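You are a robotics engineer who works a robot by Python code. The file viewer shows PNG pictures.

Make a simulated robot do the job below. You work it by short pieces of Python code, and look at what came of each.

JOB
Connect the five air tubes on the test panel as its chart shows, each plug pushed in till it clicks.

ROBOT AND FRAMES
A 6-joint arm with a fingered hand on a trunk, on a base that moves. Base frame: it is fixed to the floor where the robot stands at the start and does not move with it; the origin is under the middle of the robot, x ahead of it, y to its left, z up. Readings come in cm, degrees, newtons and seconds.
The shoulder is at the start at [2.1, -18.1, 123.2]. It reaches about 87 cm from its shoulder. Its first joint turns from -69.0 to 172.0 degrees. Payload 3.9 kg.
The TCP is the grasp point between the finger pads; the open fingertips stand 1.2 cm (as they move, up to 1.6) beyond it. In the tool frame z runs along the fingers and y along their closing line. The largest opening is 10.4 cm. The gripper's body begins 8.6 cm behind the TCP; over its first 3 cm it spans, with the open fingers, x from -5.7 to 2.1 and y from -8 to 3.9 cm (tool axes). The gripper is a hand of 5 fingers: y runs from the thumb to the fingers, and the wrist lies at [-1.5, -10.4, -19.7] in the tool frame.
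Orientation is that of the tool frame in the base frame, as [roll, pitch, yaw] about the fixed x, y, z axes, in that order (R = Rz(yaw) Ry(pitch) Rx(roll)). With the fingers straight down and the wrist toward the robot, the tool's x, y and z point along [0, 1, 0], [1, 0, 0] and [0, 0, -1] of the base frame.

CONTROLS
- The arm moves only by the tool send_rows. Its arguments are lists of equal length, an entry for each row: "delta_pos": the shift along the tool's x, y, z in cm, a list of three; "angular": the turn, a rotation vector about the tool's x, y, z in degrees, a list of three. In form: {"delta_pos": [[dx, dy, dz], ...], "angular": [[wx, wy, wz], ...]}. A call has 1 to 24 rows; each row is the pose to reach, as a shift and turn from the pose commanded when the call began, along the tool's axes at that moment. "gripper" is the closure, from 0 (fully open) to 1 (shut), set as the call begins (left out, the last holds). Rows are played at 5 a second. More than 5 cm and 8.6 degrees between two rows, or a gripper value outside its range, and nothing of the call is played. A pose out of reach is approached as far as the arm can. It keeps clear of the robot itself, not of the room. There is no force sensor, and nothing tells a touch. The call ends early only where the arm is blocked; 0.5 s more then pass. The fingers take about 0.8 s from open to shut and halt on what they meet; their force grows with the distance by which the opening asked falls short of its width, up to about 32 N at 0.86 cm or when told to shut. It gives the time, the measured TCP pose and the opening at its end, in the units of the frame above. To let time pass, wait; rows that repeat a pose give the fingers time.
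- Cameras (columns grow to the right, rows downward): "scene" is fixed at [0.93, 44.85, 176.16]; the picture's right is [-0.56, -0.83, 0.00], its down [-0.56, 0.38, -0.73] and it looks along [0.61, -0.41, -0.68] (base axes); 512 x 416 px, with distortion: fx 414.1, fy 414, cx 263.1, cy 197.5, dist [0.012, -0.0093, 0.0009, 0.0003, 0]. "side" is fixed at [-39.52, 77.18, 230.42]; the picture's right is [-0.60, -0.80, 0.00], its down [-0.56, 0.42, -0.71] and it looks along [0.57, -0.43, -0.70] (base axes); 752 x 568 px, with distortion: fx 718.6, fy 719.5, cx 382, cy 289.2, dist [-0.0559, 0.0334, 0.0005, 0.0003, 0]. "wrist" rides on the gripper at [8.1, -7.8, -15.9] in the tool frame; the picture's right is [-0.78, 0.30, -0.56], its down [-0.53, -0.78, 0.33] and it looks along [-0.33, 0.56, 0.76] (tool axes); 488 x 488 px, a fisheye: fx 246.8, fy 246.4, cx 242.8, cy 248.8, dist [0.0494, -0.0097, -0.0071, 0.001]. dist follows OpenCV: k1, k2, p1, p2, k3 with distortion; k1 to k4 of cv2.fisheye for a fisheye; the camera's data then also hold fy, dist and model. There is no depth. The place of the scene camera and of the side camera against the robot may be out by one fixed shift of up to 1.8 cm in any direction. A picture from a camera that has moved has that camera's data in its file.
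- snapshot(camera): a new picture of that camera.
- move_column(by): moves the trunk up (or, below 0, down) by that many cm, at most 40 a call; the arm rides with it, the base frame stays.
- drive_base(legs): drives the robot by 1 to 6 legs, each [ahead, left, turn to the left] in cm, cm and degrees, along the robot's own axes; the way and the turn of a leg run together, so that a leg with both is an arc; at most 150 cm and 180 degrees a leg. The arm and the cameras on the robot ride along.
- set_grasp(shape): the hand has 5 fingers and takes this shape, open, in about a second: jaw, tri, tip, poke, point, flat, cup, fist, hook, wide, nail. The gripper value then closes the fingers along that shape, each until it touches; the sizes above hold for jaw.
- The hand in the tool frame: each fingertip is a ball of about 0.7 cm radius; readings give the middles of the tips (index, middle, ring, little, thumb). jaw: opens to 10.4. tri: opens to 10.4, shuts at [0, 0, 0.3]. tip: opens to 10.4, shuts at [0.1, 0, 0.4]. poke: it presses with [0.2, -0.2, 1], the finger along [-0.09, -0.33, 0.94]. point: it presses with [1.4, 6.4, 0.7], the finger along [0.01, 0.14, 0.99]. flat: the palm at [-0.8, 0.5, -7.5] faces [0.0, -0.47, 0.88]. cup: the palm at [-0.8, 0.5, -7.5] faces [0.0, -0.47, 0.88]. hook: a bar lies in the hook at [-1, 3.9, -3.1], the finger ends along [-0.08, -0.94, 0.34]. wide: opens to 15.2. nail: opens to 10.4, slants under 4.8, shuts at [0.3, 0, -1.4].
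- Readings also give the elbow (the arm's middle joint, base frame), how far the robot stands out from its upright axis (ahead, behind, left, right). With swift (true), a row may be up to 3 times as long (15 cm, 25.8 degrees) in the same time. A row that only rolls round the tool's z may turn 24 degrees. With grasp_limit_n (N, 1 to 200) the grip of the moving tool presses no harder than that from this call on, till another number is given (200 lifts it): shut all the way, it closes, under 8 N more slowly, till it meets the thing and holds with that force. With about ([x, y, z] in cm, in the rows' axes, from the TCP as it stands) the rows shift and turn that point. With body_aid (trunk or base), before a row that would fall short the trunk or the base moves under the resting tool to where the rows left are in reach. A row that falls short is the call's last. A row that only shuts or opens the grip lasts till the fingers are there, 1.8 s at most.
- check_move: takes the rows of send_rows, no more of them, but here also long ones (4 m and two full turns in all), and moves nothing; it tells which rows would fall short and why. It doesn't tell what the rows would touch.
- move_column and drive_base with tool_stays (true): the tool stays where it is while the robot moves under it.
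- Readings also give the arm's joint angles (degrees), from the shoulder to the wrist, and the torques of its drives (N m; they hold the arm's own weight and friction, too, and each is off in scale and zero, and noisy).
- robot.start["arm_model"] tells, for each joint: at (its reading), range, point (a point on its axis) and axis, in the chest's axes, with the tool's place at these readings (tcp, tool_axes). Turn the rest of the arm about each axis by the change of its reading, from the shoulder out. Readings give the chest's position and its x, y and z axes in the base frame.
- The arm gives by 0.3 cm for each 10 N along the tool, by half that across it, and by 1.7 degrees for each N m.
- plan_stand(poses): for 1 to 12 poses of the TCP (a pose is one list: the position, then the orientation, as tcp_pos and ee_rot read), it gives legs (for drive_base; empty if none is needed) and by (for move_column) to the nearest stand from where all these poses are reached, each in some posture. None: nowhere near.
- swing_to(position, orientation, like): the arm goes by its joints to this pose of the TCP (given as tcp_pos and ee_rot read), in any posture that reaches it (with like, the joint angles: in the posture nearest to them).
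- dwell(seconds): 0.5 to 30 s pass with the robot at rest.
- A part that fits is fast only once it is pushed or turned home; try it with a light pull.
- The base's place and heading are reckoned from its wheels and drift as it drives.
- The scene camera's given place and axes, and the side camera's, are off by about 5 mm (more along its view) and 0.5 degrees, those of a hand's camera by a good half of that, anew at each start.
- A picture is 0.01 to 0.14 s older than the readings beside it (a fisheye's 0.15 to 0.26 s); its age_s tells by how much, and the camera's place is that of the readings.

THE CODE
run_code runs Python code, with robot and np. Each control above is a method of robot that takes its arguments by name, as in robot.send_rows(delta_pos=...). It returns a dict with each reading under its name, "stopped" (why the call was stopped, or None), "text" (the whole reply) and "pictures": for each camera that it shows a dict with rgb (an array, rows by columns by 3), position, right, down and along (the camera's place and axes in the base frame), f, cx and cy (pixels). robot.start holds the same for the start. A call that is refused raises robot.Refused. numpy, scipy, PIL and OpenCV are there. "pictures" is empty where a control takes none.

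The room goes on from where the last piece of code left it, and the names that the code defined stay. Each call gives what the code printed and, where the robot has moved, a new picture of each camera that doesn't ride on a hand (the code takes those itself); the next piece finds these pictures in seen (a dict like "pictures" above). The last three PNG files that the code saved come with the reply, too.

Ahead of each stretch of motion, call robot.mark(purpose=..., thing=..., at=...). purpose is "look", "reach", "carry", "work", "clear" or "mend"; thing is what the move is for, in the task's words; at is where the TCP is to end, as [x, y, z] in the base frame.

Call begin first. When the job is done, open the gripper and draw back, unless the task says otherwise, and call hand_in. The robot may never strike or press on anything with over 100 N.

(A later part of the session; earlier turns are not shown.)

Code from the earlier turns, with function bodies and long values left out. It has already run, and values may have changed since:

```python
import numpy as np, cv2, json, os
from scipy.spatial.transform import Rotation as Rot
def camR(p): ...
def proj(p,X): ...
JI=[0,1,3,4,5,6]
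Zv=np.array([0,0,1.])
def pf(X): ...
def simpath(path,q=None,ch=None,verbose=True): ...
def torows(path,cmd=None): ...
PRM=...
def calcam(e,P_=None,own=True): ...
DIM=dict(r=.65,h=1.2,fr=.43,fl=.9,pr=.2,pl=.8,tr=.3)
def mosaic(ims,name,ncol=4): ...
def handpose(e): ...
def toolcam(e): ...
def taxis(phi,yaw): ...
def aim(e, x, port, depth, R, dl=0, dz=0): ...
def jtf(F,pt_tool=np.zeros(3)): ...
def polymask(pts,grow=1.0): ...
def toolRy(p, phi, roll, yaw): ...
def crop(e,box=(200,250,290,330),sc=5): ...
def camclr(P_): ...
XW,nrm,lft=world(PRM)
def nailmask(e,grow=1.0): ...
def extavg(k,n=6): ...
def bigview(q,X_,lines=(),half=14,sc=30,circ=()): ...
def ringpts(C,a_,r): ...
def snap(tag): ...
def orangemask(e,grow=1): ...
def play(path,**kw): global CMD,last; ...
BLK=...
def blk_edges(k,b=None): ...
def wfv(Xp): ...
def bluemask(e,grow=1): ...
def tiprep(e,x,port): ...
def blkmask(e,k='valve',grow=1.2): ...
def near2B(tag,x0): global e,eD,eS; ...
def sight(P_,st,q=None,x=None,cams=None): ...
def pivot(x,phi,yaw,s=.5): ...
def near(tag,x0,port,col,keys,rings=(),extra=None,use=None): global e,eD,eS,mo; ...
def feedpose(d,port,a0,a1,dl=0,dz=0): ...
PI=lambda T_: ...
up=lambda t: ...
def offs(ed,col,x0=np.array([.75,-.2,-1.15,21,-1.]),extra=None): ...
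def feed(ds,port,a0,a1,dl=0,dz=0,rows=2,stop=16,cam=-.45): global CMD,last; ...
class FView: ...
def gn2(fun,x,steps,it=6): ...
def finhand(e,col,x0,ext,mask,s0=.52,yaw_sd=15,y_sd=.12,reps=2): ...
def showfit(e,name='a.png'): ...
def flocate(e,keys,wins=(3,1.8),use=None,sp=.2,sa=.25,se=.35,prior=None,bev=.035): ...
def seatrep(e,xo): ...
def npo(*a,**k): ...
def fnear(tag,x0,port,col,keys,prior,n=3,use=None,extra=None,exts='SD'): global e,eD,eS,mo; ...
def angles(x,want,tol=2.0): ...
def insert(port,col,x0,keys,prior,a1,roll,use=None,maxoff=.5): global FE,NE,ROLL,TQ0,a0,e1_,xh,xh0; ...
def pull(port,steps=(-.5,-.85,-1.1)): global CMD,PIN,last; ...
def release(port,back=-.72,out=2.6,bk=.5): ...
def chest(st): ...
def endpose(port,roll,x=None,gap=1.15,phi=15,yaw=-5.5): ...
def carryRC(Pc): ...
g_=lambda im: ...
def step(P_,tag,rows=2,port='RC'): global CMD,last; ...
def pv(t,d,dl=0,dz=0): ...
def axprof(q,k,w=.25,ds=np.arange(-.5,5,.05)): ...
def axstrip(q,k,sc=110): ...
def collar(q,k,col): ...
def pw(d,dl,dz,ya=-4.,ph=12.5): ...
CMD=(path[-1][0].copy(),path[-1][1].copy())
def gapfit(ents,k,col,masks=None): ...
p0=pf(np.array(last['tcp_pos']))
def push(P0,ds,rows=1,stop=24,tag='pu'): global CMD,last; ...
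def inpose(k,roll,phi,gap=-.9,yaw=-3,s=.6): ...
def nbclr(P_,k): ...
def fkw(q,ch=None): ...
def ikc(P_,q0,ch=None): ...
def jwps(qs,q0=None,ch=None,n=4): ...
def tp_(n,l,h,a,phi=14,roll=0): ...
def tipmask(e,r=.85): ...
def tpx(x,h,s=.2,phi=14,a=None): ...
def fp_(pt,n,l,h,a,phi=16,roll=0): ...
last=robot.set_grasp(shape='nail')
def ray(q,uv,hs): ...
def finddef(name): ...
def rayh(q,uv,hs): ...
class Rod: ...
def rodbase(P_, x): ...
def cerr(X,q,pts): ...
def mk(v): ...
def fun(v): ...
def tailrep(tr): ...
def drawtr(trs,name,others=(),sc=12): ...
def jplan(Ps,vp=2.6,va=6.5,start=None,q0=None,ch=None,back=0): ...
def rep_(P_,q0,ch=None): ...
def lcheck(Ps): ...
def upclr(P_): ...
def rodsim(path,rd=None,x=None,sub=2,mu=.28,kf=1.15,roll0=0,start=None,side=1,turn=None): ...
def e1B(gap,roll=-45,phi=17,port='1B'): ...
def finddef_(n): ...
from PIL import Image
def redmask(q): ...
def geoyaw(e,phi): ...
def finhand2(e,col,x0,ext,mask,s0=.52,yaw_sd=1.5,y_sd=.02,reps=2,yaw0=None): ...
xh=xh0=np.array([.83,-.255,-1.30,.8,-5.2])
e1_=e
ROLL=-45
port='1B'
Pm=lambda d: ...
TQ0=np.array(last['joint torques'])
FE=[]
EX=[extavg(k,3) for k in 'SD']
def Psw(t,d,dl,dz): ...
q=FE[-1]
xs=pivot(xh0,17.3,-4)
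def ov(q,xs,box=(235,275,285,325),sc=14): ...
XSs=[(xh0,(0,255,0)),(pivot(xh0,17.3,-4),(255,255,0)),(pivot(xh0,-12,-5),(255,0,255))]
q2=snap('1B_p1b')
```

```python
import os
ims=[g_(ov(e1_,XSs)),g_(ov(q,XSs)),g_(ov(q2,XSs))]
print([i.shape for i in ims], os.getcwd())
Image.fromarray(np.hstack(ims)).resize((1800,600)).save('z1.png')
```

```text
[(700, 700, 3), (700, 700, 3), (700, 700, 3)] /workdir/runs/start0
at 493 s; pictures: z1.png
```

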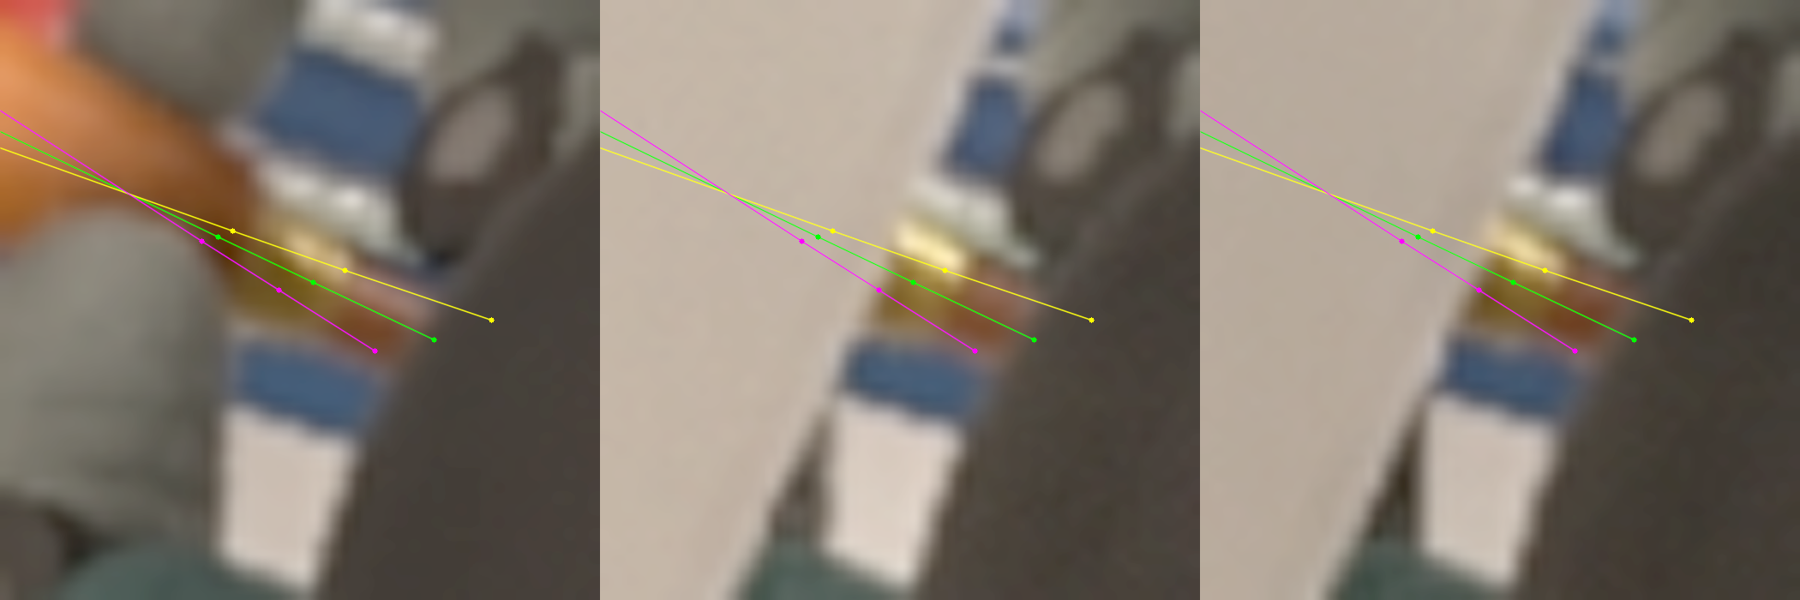

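```python
xs0=xh0.copy(); xs0[:3]-=.11*taxis(*xs0[3:5])
def Pv(ph,d,dl=.05,dz=0,ya=-4): return aim(e1_,pivot(xs0,ph,ya,s=.39),port,d,toolRy(nrm,ph,ROLL,ya),dl=dl,dz=dz)
path=[Pv(20,.22,.1),Pv(23,.24,.07),Pv(26,.26),Pv(26,.26)]
simpath(path); print(camclr(path[-1]),pf(path[-1][0]+path[-1][1]@[8.1,-7.8,-15.9]))
play(path); q=snap('1B_v26'); J=jtf(-nrm); print((q['tq']-TQ0)[JI].round(2),J.round(2),q['tips'][[0,4]])
q['rings']={}; flocate(q,['valve','nest','rail'],prior=[0,0,-.1,-.1,-.1,0])
Image.fromarray(q['rgb']).resize((976,976),Image.LANCZOS).save('w.png')
Image.fromarray(g_(crop(q,(200,255,285,320),12))).save('z1.png')
```

```text
q_end [ 21.  33.  39. -60. -72. 133.] err 0.00 armclr 4.2 handclr 1.3 smin 4.8 maxstep 3 margin 32
('nest', np.float64(4.17)) [ -1.11   7.5  103.7 ]
t 494.1 stop None tcp [65.04  4.6  96.53] err(n,l,z) [-0.04 -0.11 -0.04] rot err [ 0.37  0.06 -0.26] gap 0.47 tips [0.36, 0.92, -1.34] [0.34, -1.29, -1.55]
   q [20.1, 33.5, 0.0, 41.6, -58.9, -72.9, 131.8] tq [12.83, 12.79, 1.12, 6.36, -1.72, -0.4, 0.27]
[ 1.15  1.09  0.48 -0.77  0.22  0.22] [-0.33 -0.05 -0.21  0.07 -0.18 -0.03] [[ 0.36  0.92 -1.34]
 [ 0.34 -1.29 -1.55]]
flocate n 62 corr [ 0.16 -0.03  0.01  0.35  0.87 -0.32] hand-cmd [-0.1  -0.09 -0.15] sd [0.04 0.05 0.04]
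at 494 s; pictures: scene, side, w.png, z1.png
```

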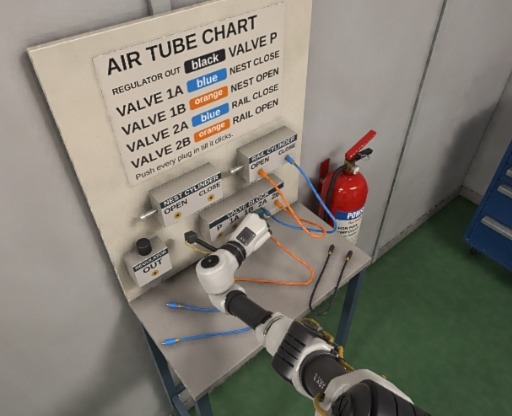

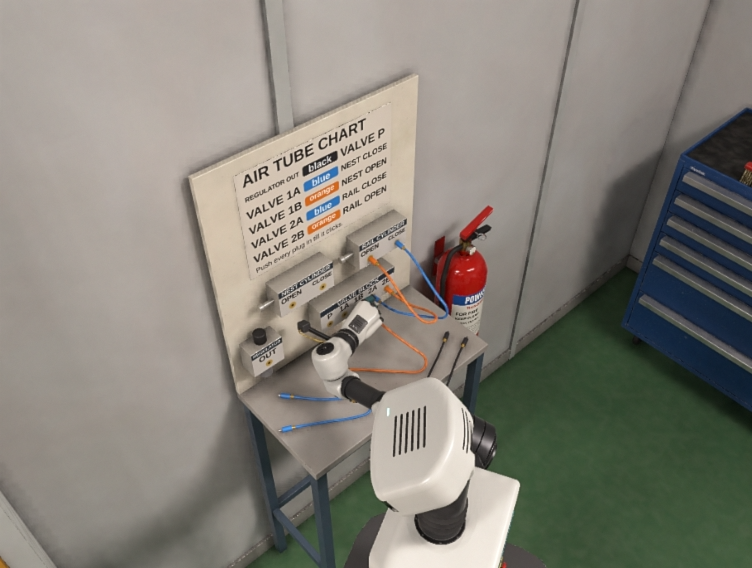

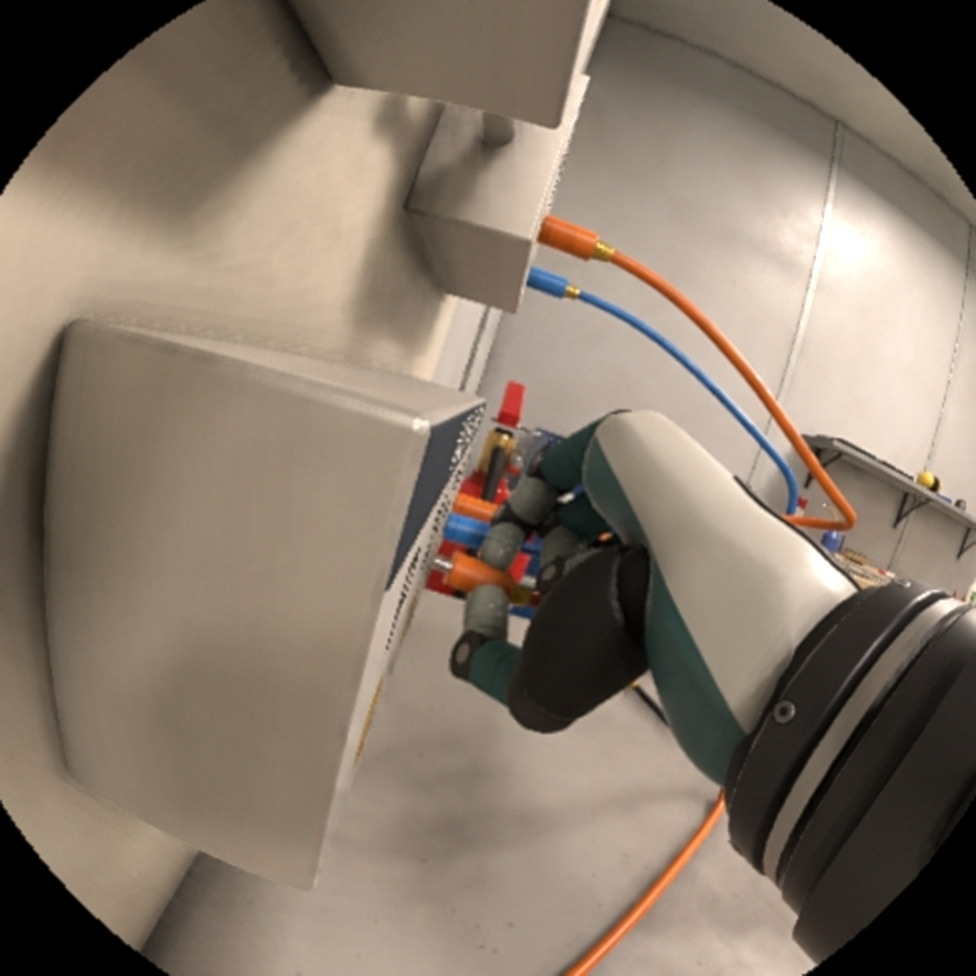

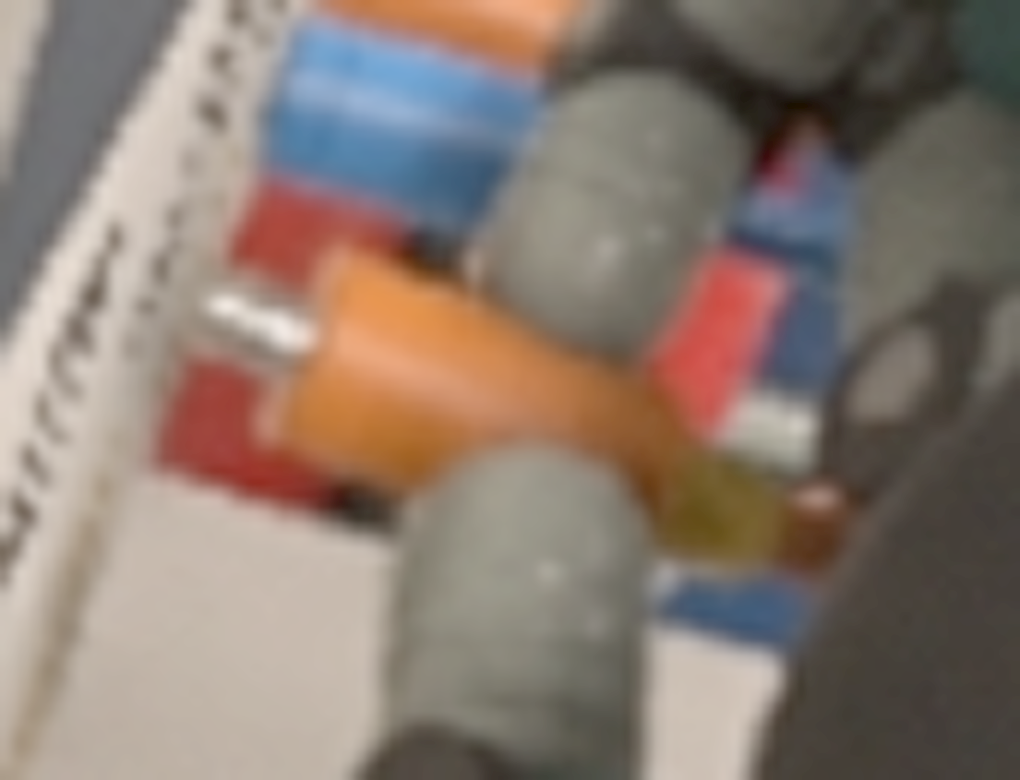

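```python
def avgsnap(tag,n=4):
    es=[snap(tag) for i in range(n)]; q=es[-1]; q['rgb']=np.mean([z['rgb'].astype(float) for z in es],0).round().astype(np.uint8); q['rings']={}; return q
q=avgsnap('1B_v26b'); print(q['tcp'],q['tips'][[0,4]])
flocate(q,['valve','nest','rail'],prior=[0,0,-.1,0,0,0]); flocate(q,['valve','nest','rail'],prior=PRM[f"p{q['i']}"],wins=(1.8,1.5))
mo=nailmask(q)|bluemask(q,0)|blkmask(q,'valve',.5)
xv=finhand2(q,'o',pivot(xs0,16,-4),[],mo,yaw_sd=.5,yaw0=-4.,reps=3); tiprep(q,xv,port)
def ovw(q,x_,port,box=(200,262,275,312),sc=16):
    im=g_(crop(q,box,sc)).copy(); cam=calcam(q); P2=lambda X_,c=cam:((proj(c,X_)-box[:2]+.5)*sc).astype(np.int32)
    for k in ('P','1A','1B'):
        for r in (.3,.9): cv2.polylines(im,[P2(ringpts(XW[k],nrm,r))],True,(0,255,0),1,cv2.LINE_AA)
    cv2.polylines(im,[P2(np.array([XW[port],XW[port]-3.5*nrm]))],False,(0,255,0),1,cv2.LINE_AA)
    a=taxis(*x_[3:5]); u=P2(np.array([x_[:3]+s*a for s in (2.1,1.2,-1.2,-1.97)]),toolcam(q)); cv2.polylines(im,[u],False,(255,0,255),1,cv2.LINE_AA)
    for p in u: cv2.circle(im,tuple(map(int,p)),3,(255,0,255),-1)
    return im
Image.fromarray(ovw(q,xv,port)).save('z1.png'); Image.fromarray(q['views'][0][0].show(*q['views'][0][1:],DIM,600)).save('z2.png')
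```

```text
[65.04  4.6  96.53] [[ 0.36  0.92 -1.34]
 [ 0.34 -1.29 -1.55]]
flocate n 56 corr [ 0.15  0.05 -0.06  0.22  0.84 -0.33] hand-cmd [-0.09 -0.03 -0.18] sd [0.03 0.05 0.03]
flocate n 58 corr [ 0.18  0.01 -0.02  0.28  0.86 -0.39] hand-cmd [-0.09 -0.06 -0.17] sd [0.04 0.05 0.03]
1B_v26b C [ 0.72 -0.24 -1.18] phi 14.4 yaw -4.0 (prior -4.0) s 0.43 off 0.16 rms 3.01 tip [ 2.75 -0.39 -0.66]
tip-port [0.06 0.48 0.08] dir left 7.4 up 7.4 deg
at 494 s; pictures: z1.png, z2.png
```

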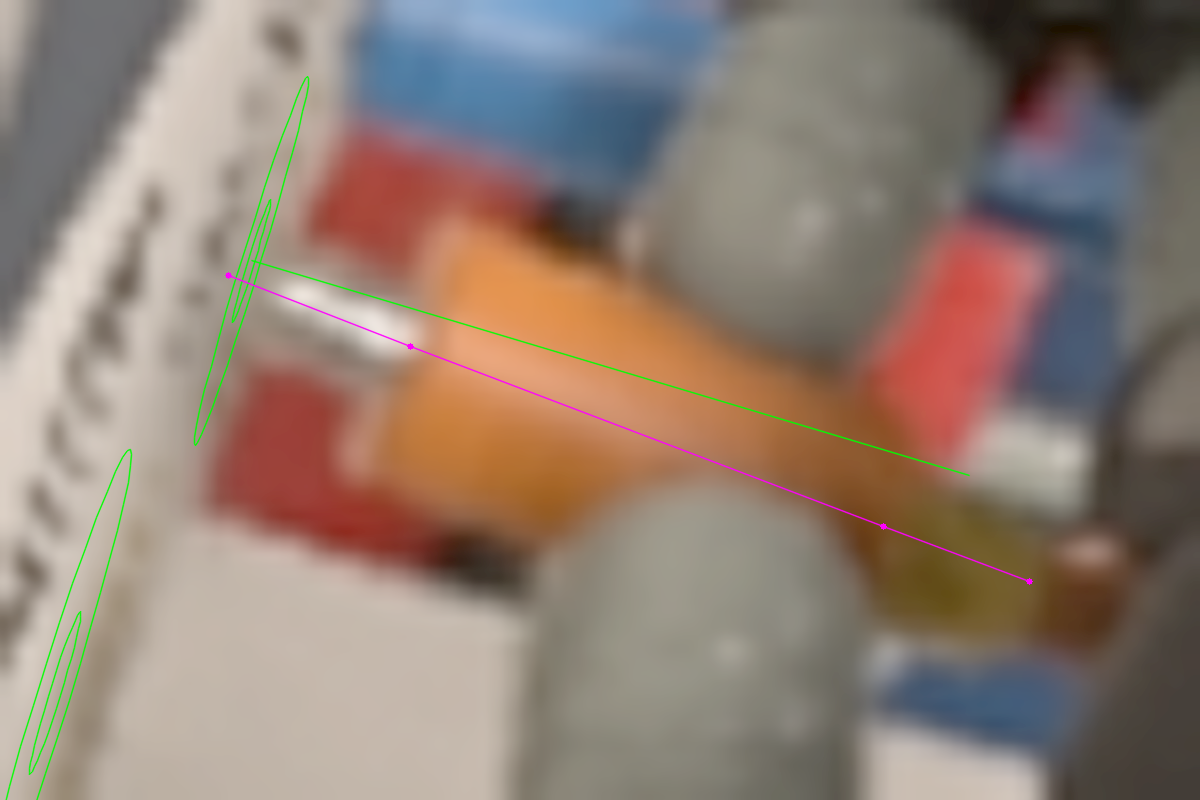

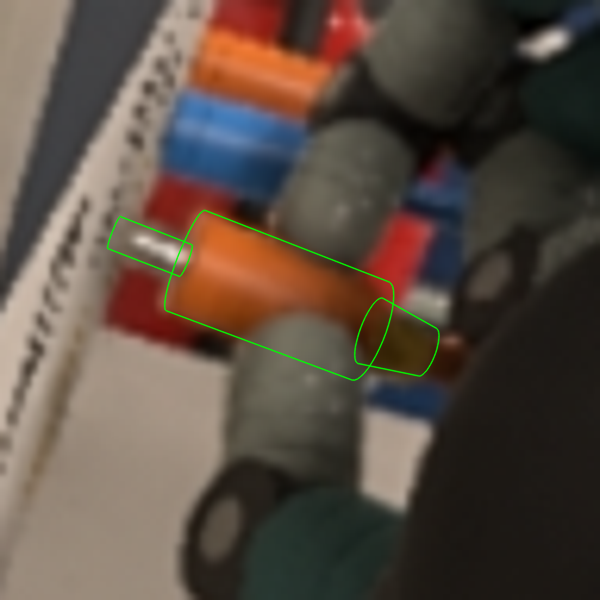

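```python
def ovb(q,box=(150,190,290,450),sc=5,keys=('valve',)):
    im=g_(crop(q,box,sc)).copy(); cam=calcam(q); P2=lambda X_:((proj(cam,X_)-box[:2]+.5)*sc).astype(np.int32)
    for k in ('P','1A','1B','2A'):
        for r in (.9,): cv2.polylines(im,[P2(ringpts(XW[k],nrm,r))],True,(0,255,0),1,cv2.LINE_AA)
    for k in keys:
        for A_,B_,f in blk_edges(k): cv2.polylines(im,[P2(wfv(np.linspace(A_,B_,20)))],False,(255,0,255),1,cv2.LINE_AA)
    return im
key=f"p{q['i']}"; dA=PRM[key].copy(); i1=ovb(q)
PRM[key]=np.zeros(6); i2=ovb(q)
flocate(q,['valve','nest','rail'],prior=np.zeros(6),sa=.08,wins=(2.5,1.8)); i3=ovb(q)
Image.fromarray(np.hstack([i1,i2,i3])).save('z1.png'); print(BLK)
```

```text
flocate n 53 corr [ 0.06 -0.17 -0.   -0.01  0.13  0.11] hand-cmd [ 0.02 -0.29 -0.04] sd [0.03 0.02 0.02]
{'valve': array([-22.02,   2.82,  95.58, 103.34]), 'reg': array([ 14.41,  22.23,  95.54, 103.27]), 'nest': array([ -1.98,  13.82, 109.56, 117.3 ]), 'rail': array([-26.  , -10.14, 109.57, 117.27])}
at 494 s; pictures: none, as the robot has not moved
```

```python
Image.fromarray(np.hstack([i1,i2,i3])).resize((1890,1170),Image.LANCZOS).save('z1.png')
```

```text
at 494 s; pictures: z1.png
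```

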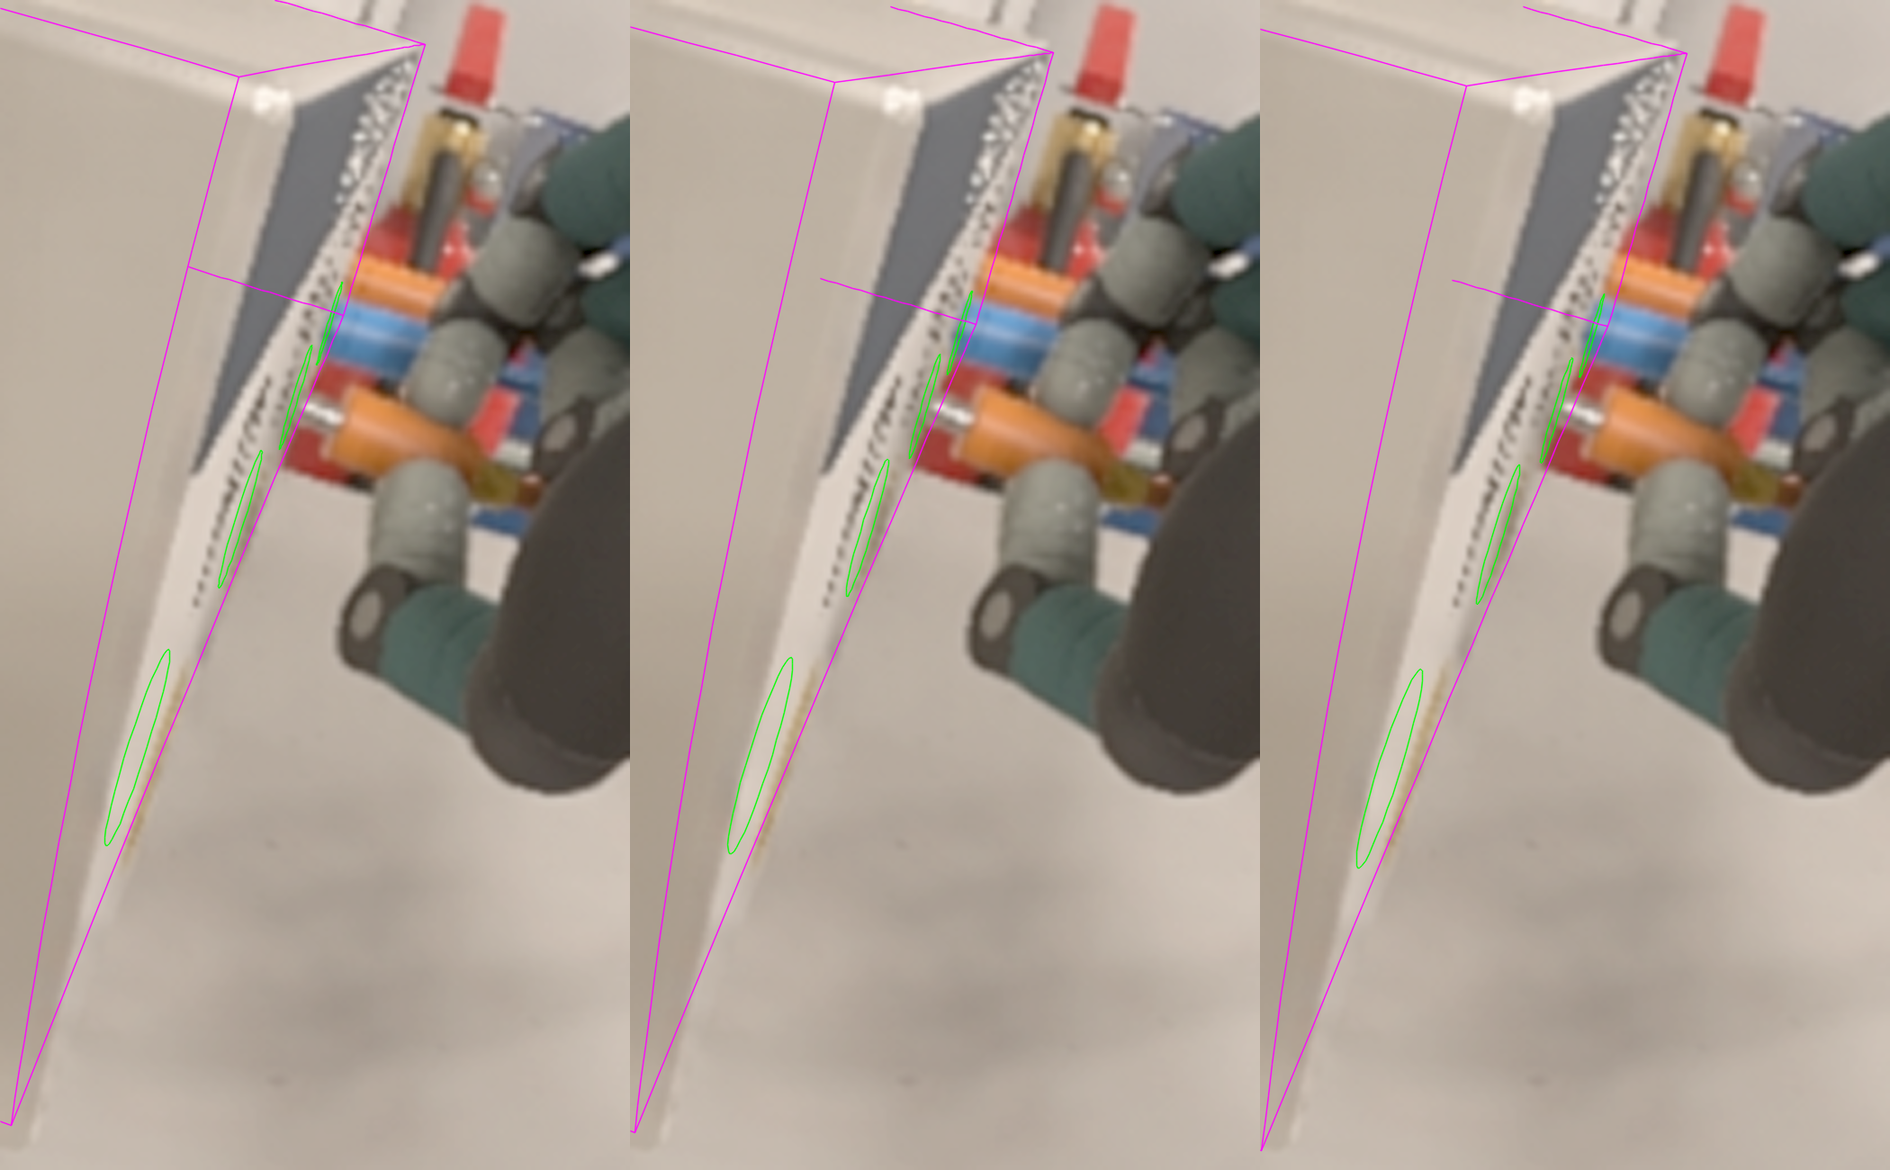

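```python
print(finddef_('calcam')); print(finddef_('handpose'))
base=calcam(q,own=False); yax=q['R'][:,1]; piv=q['tcp']+q['R']@[.3,-.2,-1.45]
def prior_rot(deg):
    Rv=Rot.from_rotvec(yax*deg,degrees=True); return np.r_[Rv.apply(base['position']-piv)+piv-base['position'],yax*deg]
for dg in (-1,1): print(dg,prior_rot(dg),prior_rot(dg)[:3]@nrm)
dg=-.9 if prior_rot(-.9)[:3]@nrm>0 else .9
flocate(q,['valve','nest','rail'],prior=prior_rot(dg),sa=1.0,wins=(3,2,1.6)); i1=ovb(q)
flocate(q,['valve','nest','rail'],prior=PRM[key],sa=1.0,wins=(2,1.6)); i2=ovb(q)
tiprep(q,xv,port)
Image.fromarray(i2).save('z1.png'); Image.fromarray(ovw(q,xv,port)).save('z2.png')
```

```text
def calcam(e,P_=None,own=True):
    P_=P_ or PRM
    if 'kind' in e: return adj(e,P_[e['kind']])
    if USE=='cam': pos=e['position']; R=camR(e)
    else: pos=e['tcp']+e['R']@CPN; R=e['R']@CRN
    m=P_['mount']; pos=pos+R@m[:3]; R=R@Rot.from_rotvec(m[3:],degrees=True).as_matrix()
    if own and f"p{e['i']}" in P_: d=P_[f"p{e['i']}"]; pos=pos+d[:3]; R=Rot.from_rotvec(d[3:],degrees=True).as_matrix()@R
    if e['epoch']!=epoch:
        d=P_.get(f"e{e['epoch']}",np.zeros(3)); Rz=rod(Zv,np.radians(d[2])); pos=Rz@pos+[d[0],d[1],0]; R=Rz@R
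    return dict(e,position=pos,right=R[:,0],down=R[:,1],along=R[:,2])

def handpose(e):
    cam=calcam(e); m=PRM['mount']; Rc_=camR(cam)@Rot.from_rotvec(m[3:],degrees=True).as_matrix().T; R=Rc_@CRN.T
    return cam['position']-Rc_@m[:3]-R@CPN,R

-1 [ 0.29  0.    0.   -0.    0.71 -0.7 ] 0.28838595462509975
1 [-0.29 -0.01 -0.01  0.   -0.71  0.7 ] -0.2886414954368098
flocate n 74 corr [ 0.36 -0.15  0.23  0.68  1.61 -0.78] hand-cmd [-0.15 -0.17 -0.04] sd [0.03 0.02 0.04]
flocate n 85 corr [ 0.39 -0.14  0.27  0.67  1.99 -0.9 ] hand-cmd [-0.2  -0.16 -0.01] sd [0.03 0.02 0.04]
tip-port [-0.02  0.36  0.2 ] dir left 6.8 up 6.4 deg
at 494 s; pictures: z1.png, z2.png
```

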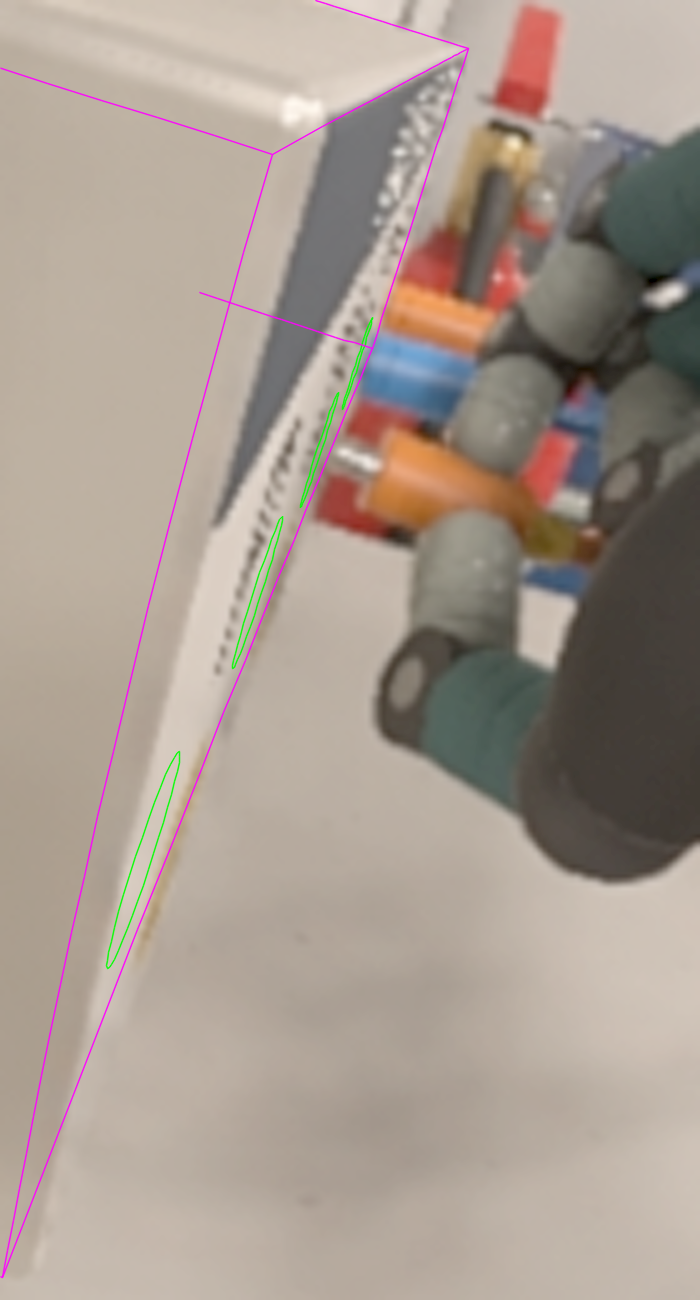

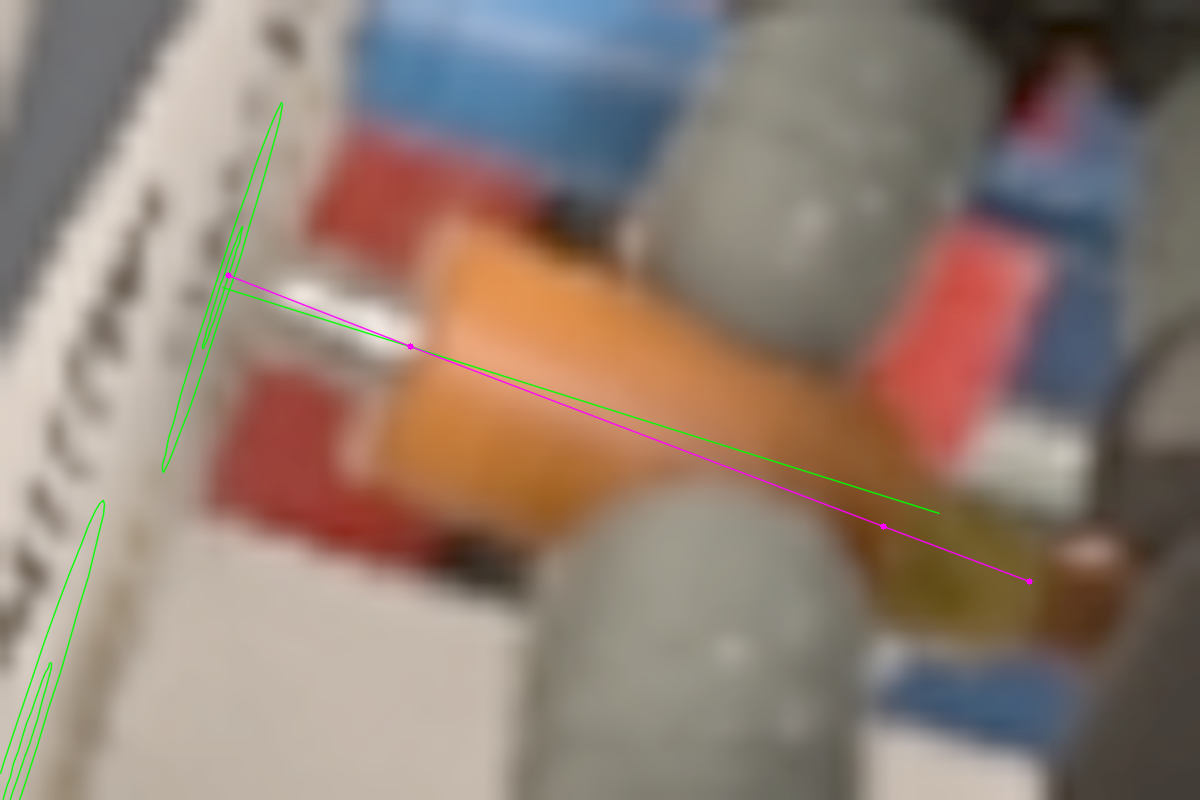

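```python
def facetex(q,blk='valve',res=.04,lr=None):
    b=BLK[blk]; l0,l1=lr or (b[0]+.25,b[1]-.12); ls=np.arange(l0,l1,res); zs=np.arange(b[2]+.2,b[3]-.15,res); L_,Z_=np.meshgrid(ls,zs)
    X_=wfv(np.c_[0*L_.ravel(),L_.ravel(),Z_.ravel()]); u=proj(calcam(q),X_).reshape(*L_.shape,2).astype(np.float32)
    return dict(T=cv2.remap(q['rgb'].astype(np.float32),u[...,0].copy(),u[...,1].copy(),cv2.INTER_CUBIC),X=X_,L=L_.ravel(),Z=Z_.ravel())
def facefit(q,tex,d0,mask=None,sp=.3,sa=.3,sig=(1.6,.9),lmin=-13):
    base=calcam(q,own=False); R0=camR(base); ok=tex['L']>lmin; X_=tex['X'][ok]; T=tex['T'].reshape(-1,3)[ok]; d=np.array(d0,float)
    def cam_(d): R=Rot.from_rotvec(d[3:],degrees=True).as_matrix()@R0; return dict(base,position=base['position']+d[:3],right=R[:,0],down=R[:,1],along=R[:,2])
    def rend(d,s):
        u=proj(cam_(d),X_); u0=np.floor(u).astype(int); f=u-u0; good=(u0>=0).all(1)&(u0<486).all(1); u0=u0[good]; f=f[good]; Tg=T[good]; A=np.zeros((488*488,4))
        for dx in (0,1):
            for dy in (0,1):
                w=(f[:,0] if dx else 1-f[:,0])*(f[:,1] if dy else 1-f[:,1]); ix=(u0[:,1]+dy)*488+u0[:,0]+dx
                for c in range(3): A[:,c]+=np.bincount(ix,w*Tg[:,c],488*488)
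                A[:,3]+=np.bincount(ix,w,488*488)
        A=A.reshape(488,488,4).astype(np.float32); cov=A[...,3]>1e-3; im=np.where(cov[...,None],A[...,:3]/np.maximum(A[...,3:],1e-6),0).astype(np.float32)
        wv=cv2.GaussianBlur(cov.astype(np.float32),(0,0),s); return cv2.GaussianBlur(im,(0,0),s)/np.maximum(wv,1e-3)[...,None],cov
    for s in sig:
        I=cv2.GaussianBlur(q['rgb'].astype(np.float32),(0,0),max(.3,(s*s-.5)**.5))
        for it in range(5):
            im,cov=rend(d,s); m=cv2.erode(cov.astype(np.uint8),np.ones((3,3),np.uint8))>0
            if mask is not None: m&=~mask
            yy,xx=np.nonzero(m); B=np.c_[np.ones(len(xx)),(xx-xx.mean())/50,(yy-yy.mean())/50]
            def rs(im):
                out=[]
                for c in range(3): A_=np.c_[B*im[m][:,c:c+1],B[:,0]*20]; out.append(I[m][:,c]-A_@np.linalg.lstsq(A_,I[m][:,c],rcond=None)[0])
                return np.concatenate(out)
            r=rs(im); st=np.array([.015]*3+[.1]*3); J=np.array([(rs(rend(d+st[i]*np.eye(6)[i],s)[0])-rs(rend(d-st[i]*np.eye(6)[i],s)[0]))/(2*st[i]) for i in range(6)]).T
            w=1/(1+(r/10)**2)/(25**2); Pm=np.diag(1/np.r_[[sp]*3,[sa]*3]**2); H=(J.T*w)@J+Pm; d=d-np.linalg.solve(H,(J.T*w)@r+Pm@d)
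    PRM[f"p{q['i']}"]=d; hp_,hR=handpose(q); v=hp_-q['cmd'][0]; print('facefit corr',d,'rms %.1f'%r.std(),'hand-cmd',np.array([v@nrm,v@lft,v[2]]),'sd',np.sqrt(np.diag(np.linalg.inv(H))))
    return im*cov[...,None]
TEXV=facetex(e1_,res=.05)
mk=orangemask(q,3)|polymask([(213,272),(230,272),(230,290),(213,290)],0)
im=facefit(q,TEXV,np.r_[.2*nrm,0,0,0],mask=mk)
tiprep(q,xv,port); i2=ovb(q)
Image.fromarray(np.hstack([i2,g_(cv2.resize(im.clip(0,255).astype(np.uint8)[190:450,150:290],None,fx=5,fy=5,interpolation=cv2.INTER_CUBIC))])).save('z1.png'); Image.fromarray(ovw(q,xv,port)).save('z2.png')
```

```text
facefit corr [ 0.59  0.01 -0.06 -0.02  1.44 -1.4 ] rms 10.1 hand-cmd [-0.08 -0.11 -0.11] sd [0.01 0.04 0.03 0.14 0.05 0.04]
tip-port [0.11 0.4  0.1 ] dir left 6.4 up 6.8 deg
at 494 s; pictures: z1.png, z2.png
```

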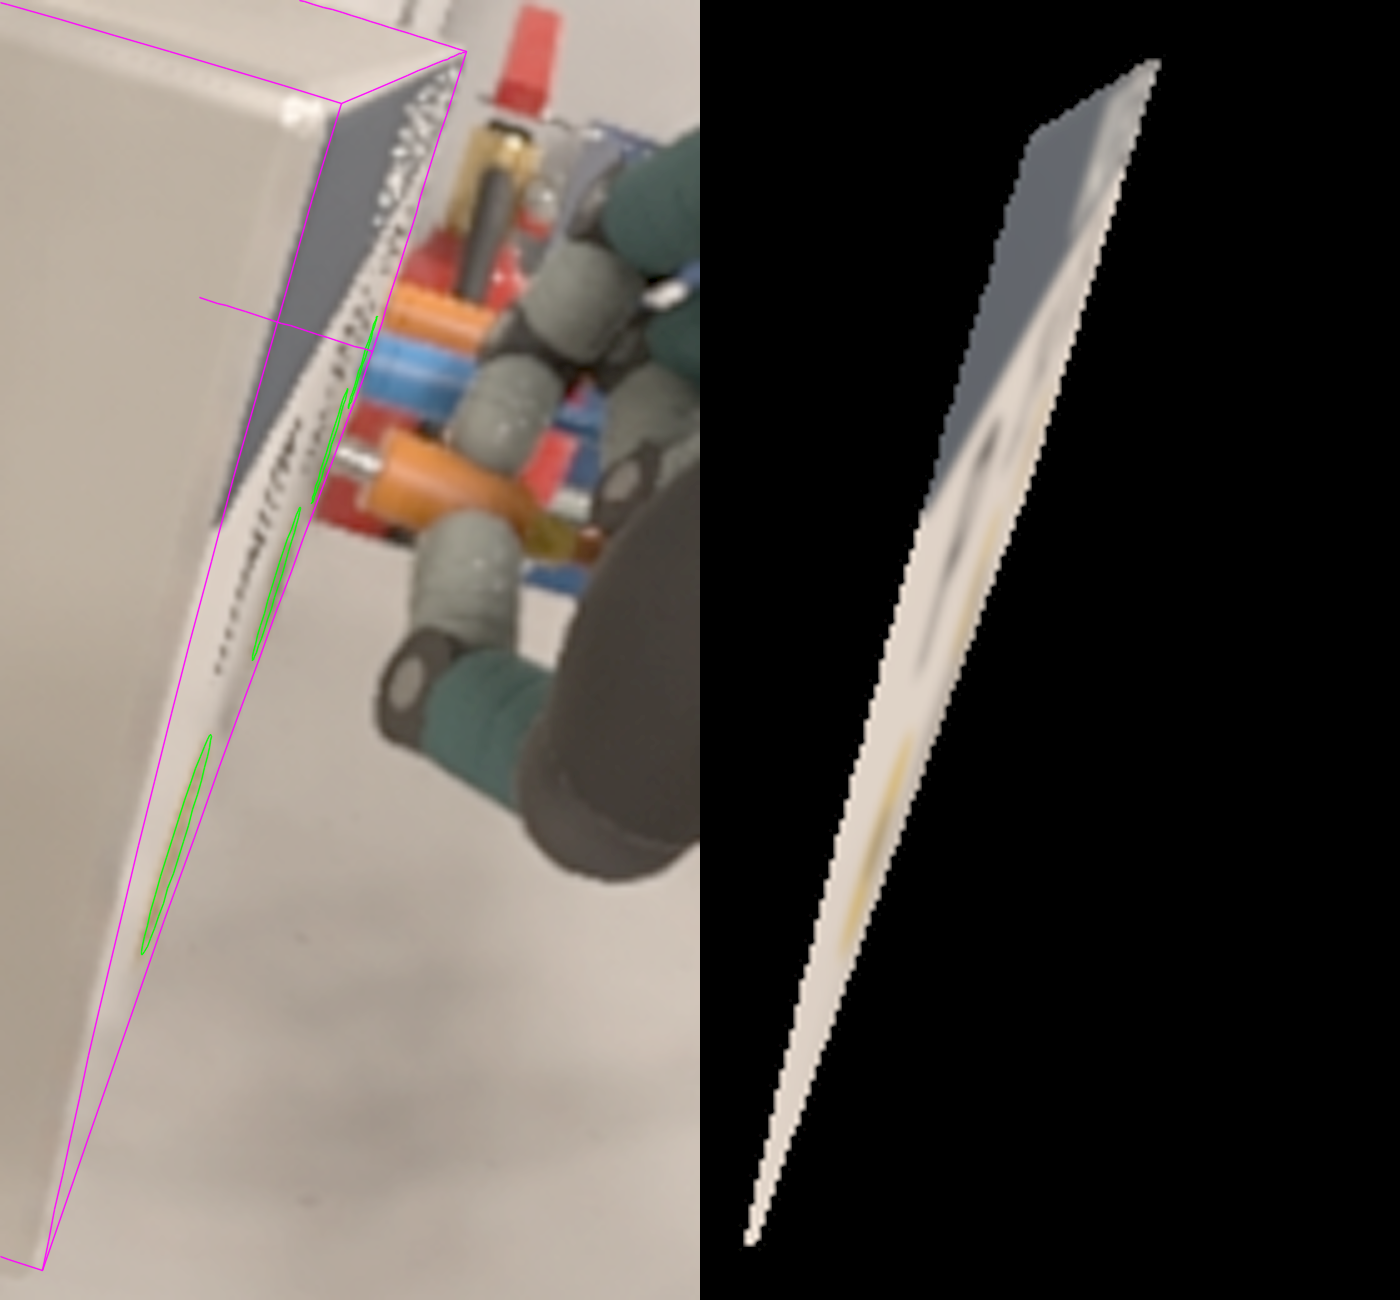

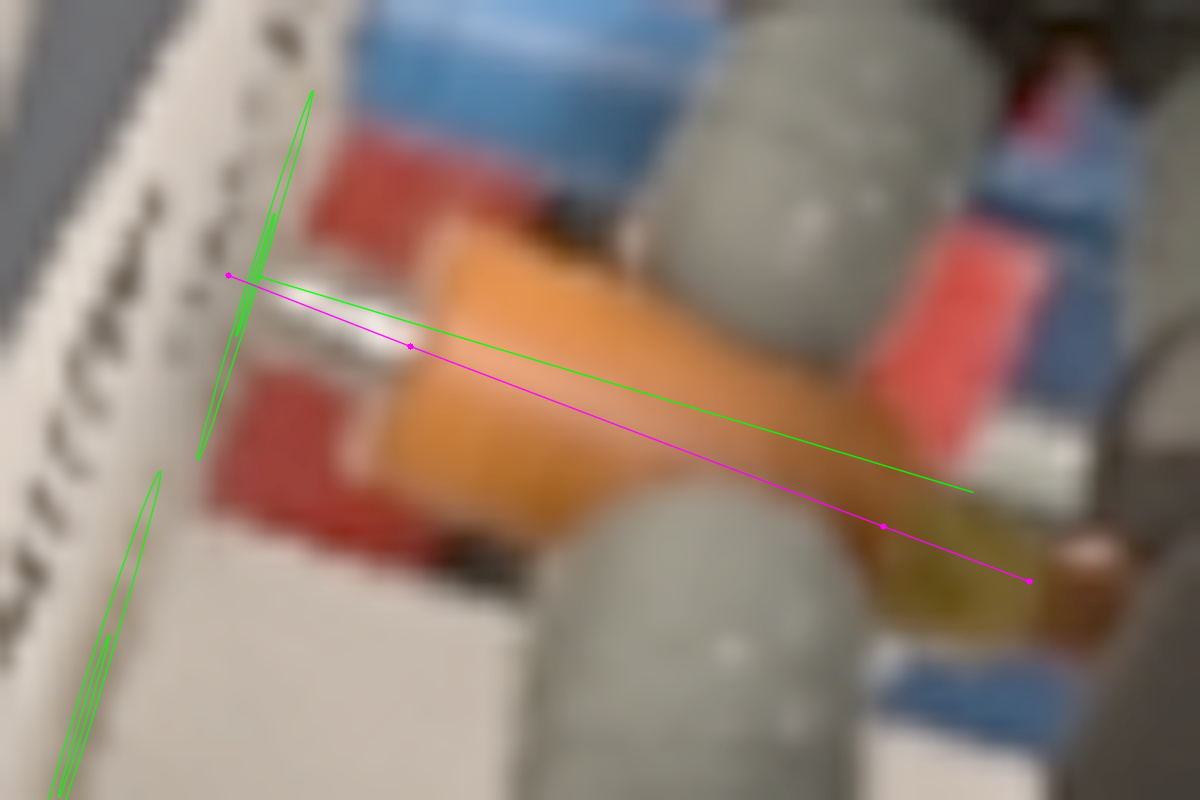

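```python
def push2(P0,ds,rows=1,stop=22,**kw):
    global last,CMD
    out=[]
    for d in ds:
        P_=(P0[0]+d*nrm,P0[1]); assert camclr(P_)[1]>-.45; last=robot.send_rows(**torows([P_]*rows),**kw); CMD=(P_[0].copy(),P_[1].copy())
        J=jtf(-nrm); dt=(np.array(last['joint torques'])-TQ0)[JI]; k=np.argmax(np.abs(J[3:]))+3; F_=-dt[k]/J[k]; out.append(F_); g=last['fingertips'][0][1]-last['fingertips'][4][1]
        print('t %.1f cmd %+.2f'%(last.get('time',0),d),'tcp moved',(pf(np.array(last['tcp_pos']))-p0).round(2),'F %.1f'%F_,dt.round(2),last['fingertips'][0],last['fingertips'][4],last['stopped'])
        if abs(F_)>stop or last['stopped'] or g<1.7: break
    return out
P0=(CMD[0]+.2*Zv-.06*lft,CMD[1]); p0=pf(np.array(last['tcp_pos']))
Fs=push2(P0,(.05,.35,.65),stop=10.5,gripper=1.0,grasp_limit_n=200)
if len(Fs)==3 and Fs[-1]<10.5: Fs=push2(P0,(1.0,1.3),stop=15)
q=snap('1B_push1'); Image.fromarray(g_(crop(q,(190,245,290,345),10))).save('z1.png')
```

```text
t 0.0 cmd +0.05 tcp moved [ 0.05 -0.07  0.14] F 1.8 [ 1.31  3.73  1.3  -0.98  0.33  0.3 ] [0.36, 0.83, -1.18] [0.15, -1.16, -1.58] None
t 0.0 cmd +0.35 tcp moved [ 0.06 -0.09  0.16] F 4.2 [ 2.82  2.94  1.03 -1.11  0.78  0.43] [0.36, 0.83, -1.18] [0.15, -1.16, -1.58] None
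t 0.0 cmd +0.65 tcp moved [0.2  0.06 0.14] F 7.1 [ 4.18  3.67  2.07 -1.33  1.3   0.47] [0.36, 0.83, -1.18] [0.03, -1.23, -1.52] None
t 0.0 cmd +1.00 tcp moved [ 0.33 -0.06  0.28] F 12.2 [ 5.11  3.81  2.75 -1.33  2.23  0.46] [0.36, 0.83, -1.18] [0.01, -1.19, -1.5] None
t 0.0 cmd +1.30 tcp moved [ 0.53 -0.03  0.23] F 14.9 [ 6.83  3.98  3.4  -1.79  2.72  0.65] [0.36, 0.83, -1.18] [0.01, -1.19, -1.5] None
at 497 s; pictures: scene, side, z1.png
```

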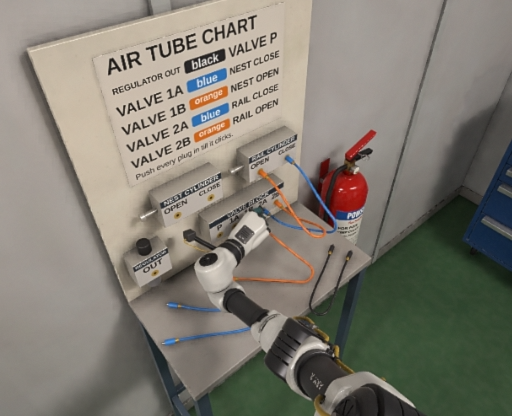

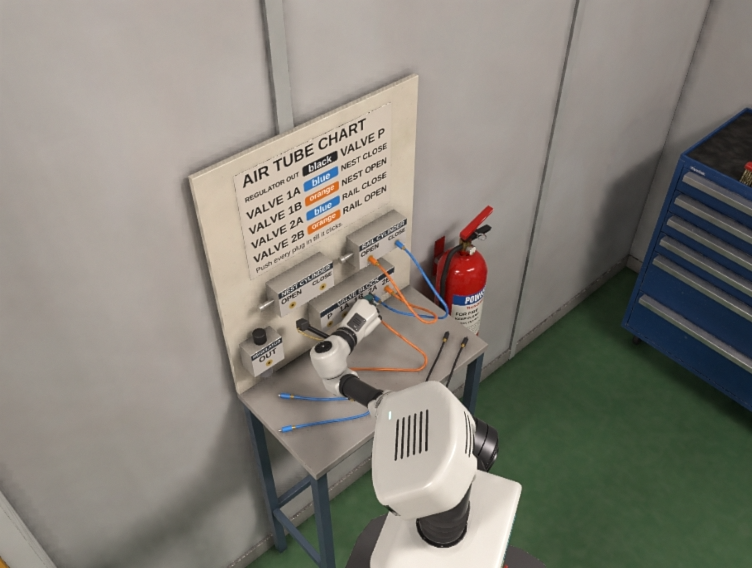

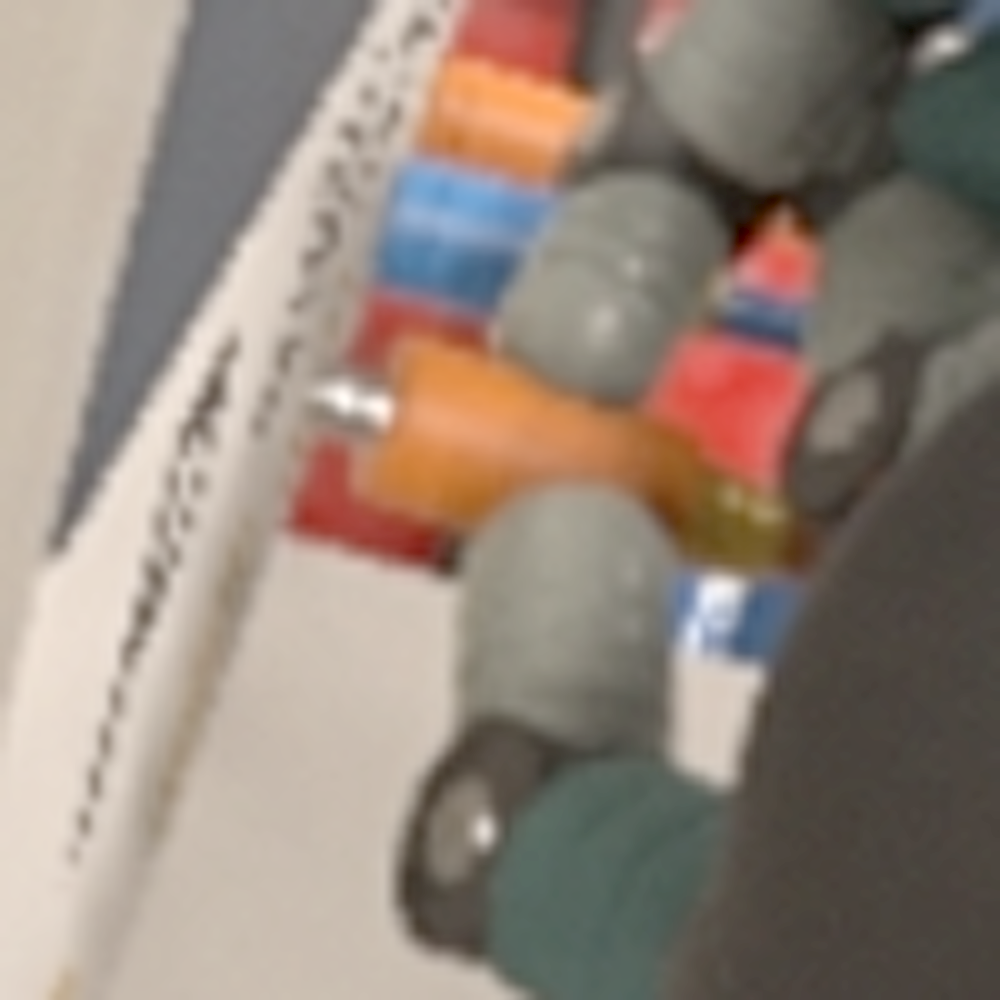

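```python
qL=snap('1B_push2')
Fs=push2(P0,(.5,),rows=3)
q=avgsnap('1B_unl',3)
for z in (qL,q):
    mk=orangemask(z,3)|polymask([(213,272),(230,272),(230,290),(213,290)],0); z['rings']={}
    facefit(z,TEXV,np.r_[.1*nrm,0,0,0],mask=mk,sa=1.)
    mo=nailmask(z)|bluemask(z,0)|blkmask(z,'valve',.5)
    z['x']=finhand2(z,'o',np.r_[.5,-.2,-1.25,20,-3],[],mo,yaw_sd=3,yaw0=-3.,reps=3,y_sd=.03); tiprep(z,z['x'],port)
Image.fromarray(np.vstack([ovw(z,z['x'],port,box=(205,265,280,310),sc=14) for z in (qL,q)])).save('z1.png')
mosaic([z['views'][0][0].show(*z['views'][0][1:],DIM,600) for z in (qL,q)],'z2.png')
```

```text
t 0.0 cmd +0.50 tcp moved [ 0.31 -0.    0.2 ] F 2.4 [ 1.52  1.81  0.25 -0.7   0.44  0.25] [0.36, 0.83, -1.18] [0.01, -1.19, -1.5] None
facefit corr [ 0.18 -0.93 -1.03 -2.05 -3.99 -0.91] rms 30.6 hand-cmd [-0.58 -1.3  -0.32] sd [0.03 0.09 0.08 0.43 0.14 0.11]
1B_push2 C [ 0.39 -0.21 -1.1 ] phi 24.6 yaw -2.9 (prior -3.0) s 0.29 off 0.14 rms 4.06 tip [ 2.29 -0.31 -0.22]
tip-port [ 0.59 -1.24 -0.16] dir left -0.9 up 5.4 deg
facefit corr [ 0.26 -0.08 -0.15 -0.54 -0.16 -0.26] rms 11.5 hand-cmd [-0.05 -0.23 -0.02] sd [0.01 0.03 0.03 0.13 0.05 0.04]
1B_unl C [ 0.33 -0.2  -1.07] phi 26.3 yaw -1.9 (prior -3.0) s 0.25 off 0.18 rms 3.64 tip [ 2.21 -0.28 -0.14]
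tip-port [ 0.3  -0.26 -0.01] dir left -1.8 up 1.3 deg
at 498 s; pictures: scene, side, z1.png, z2.png
```

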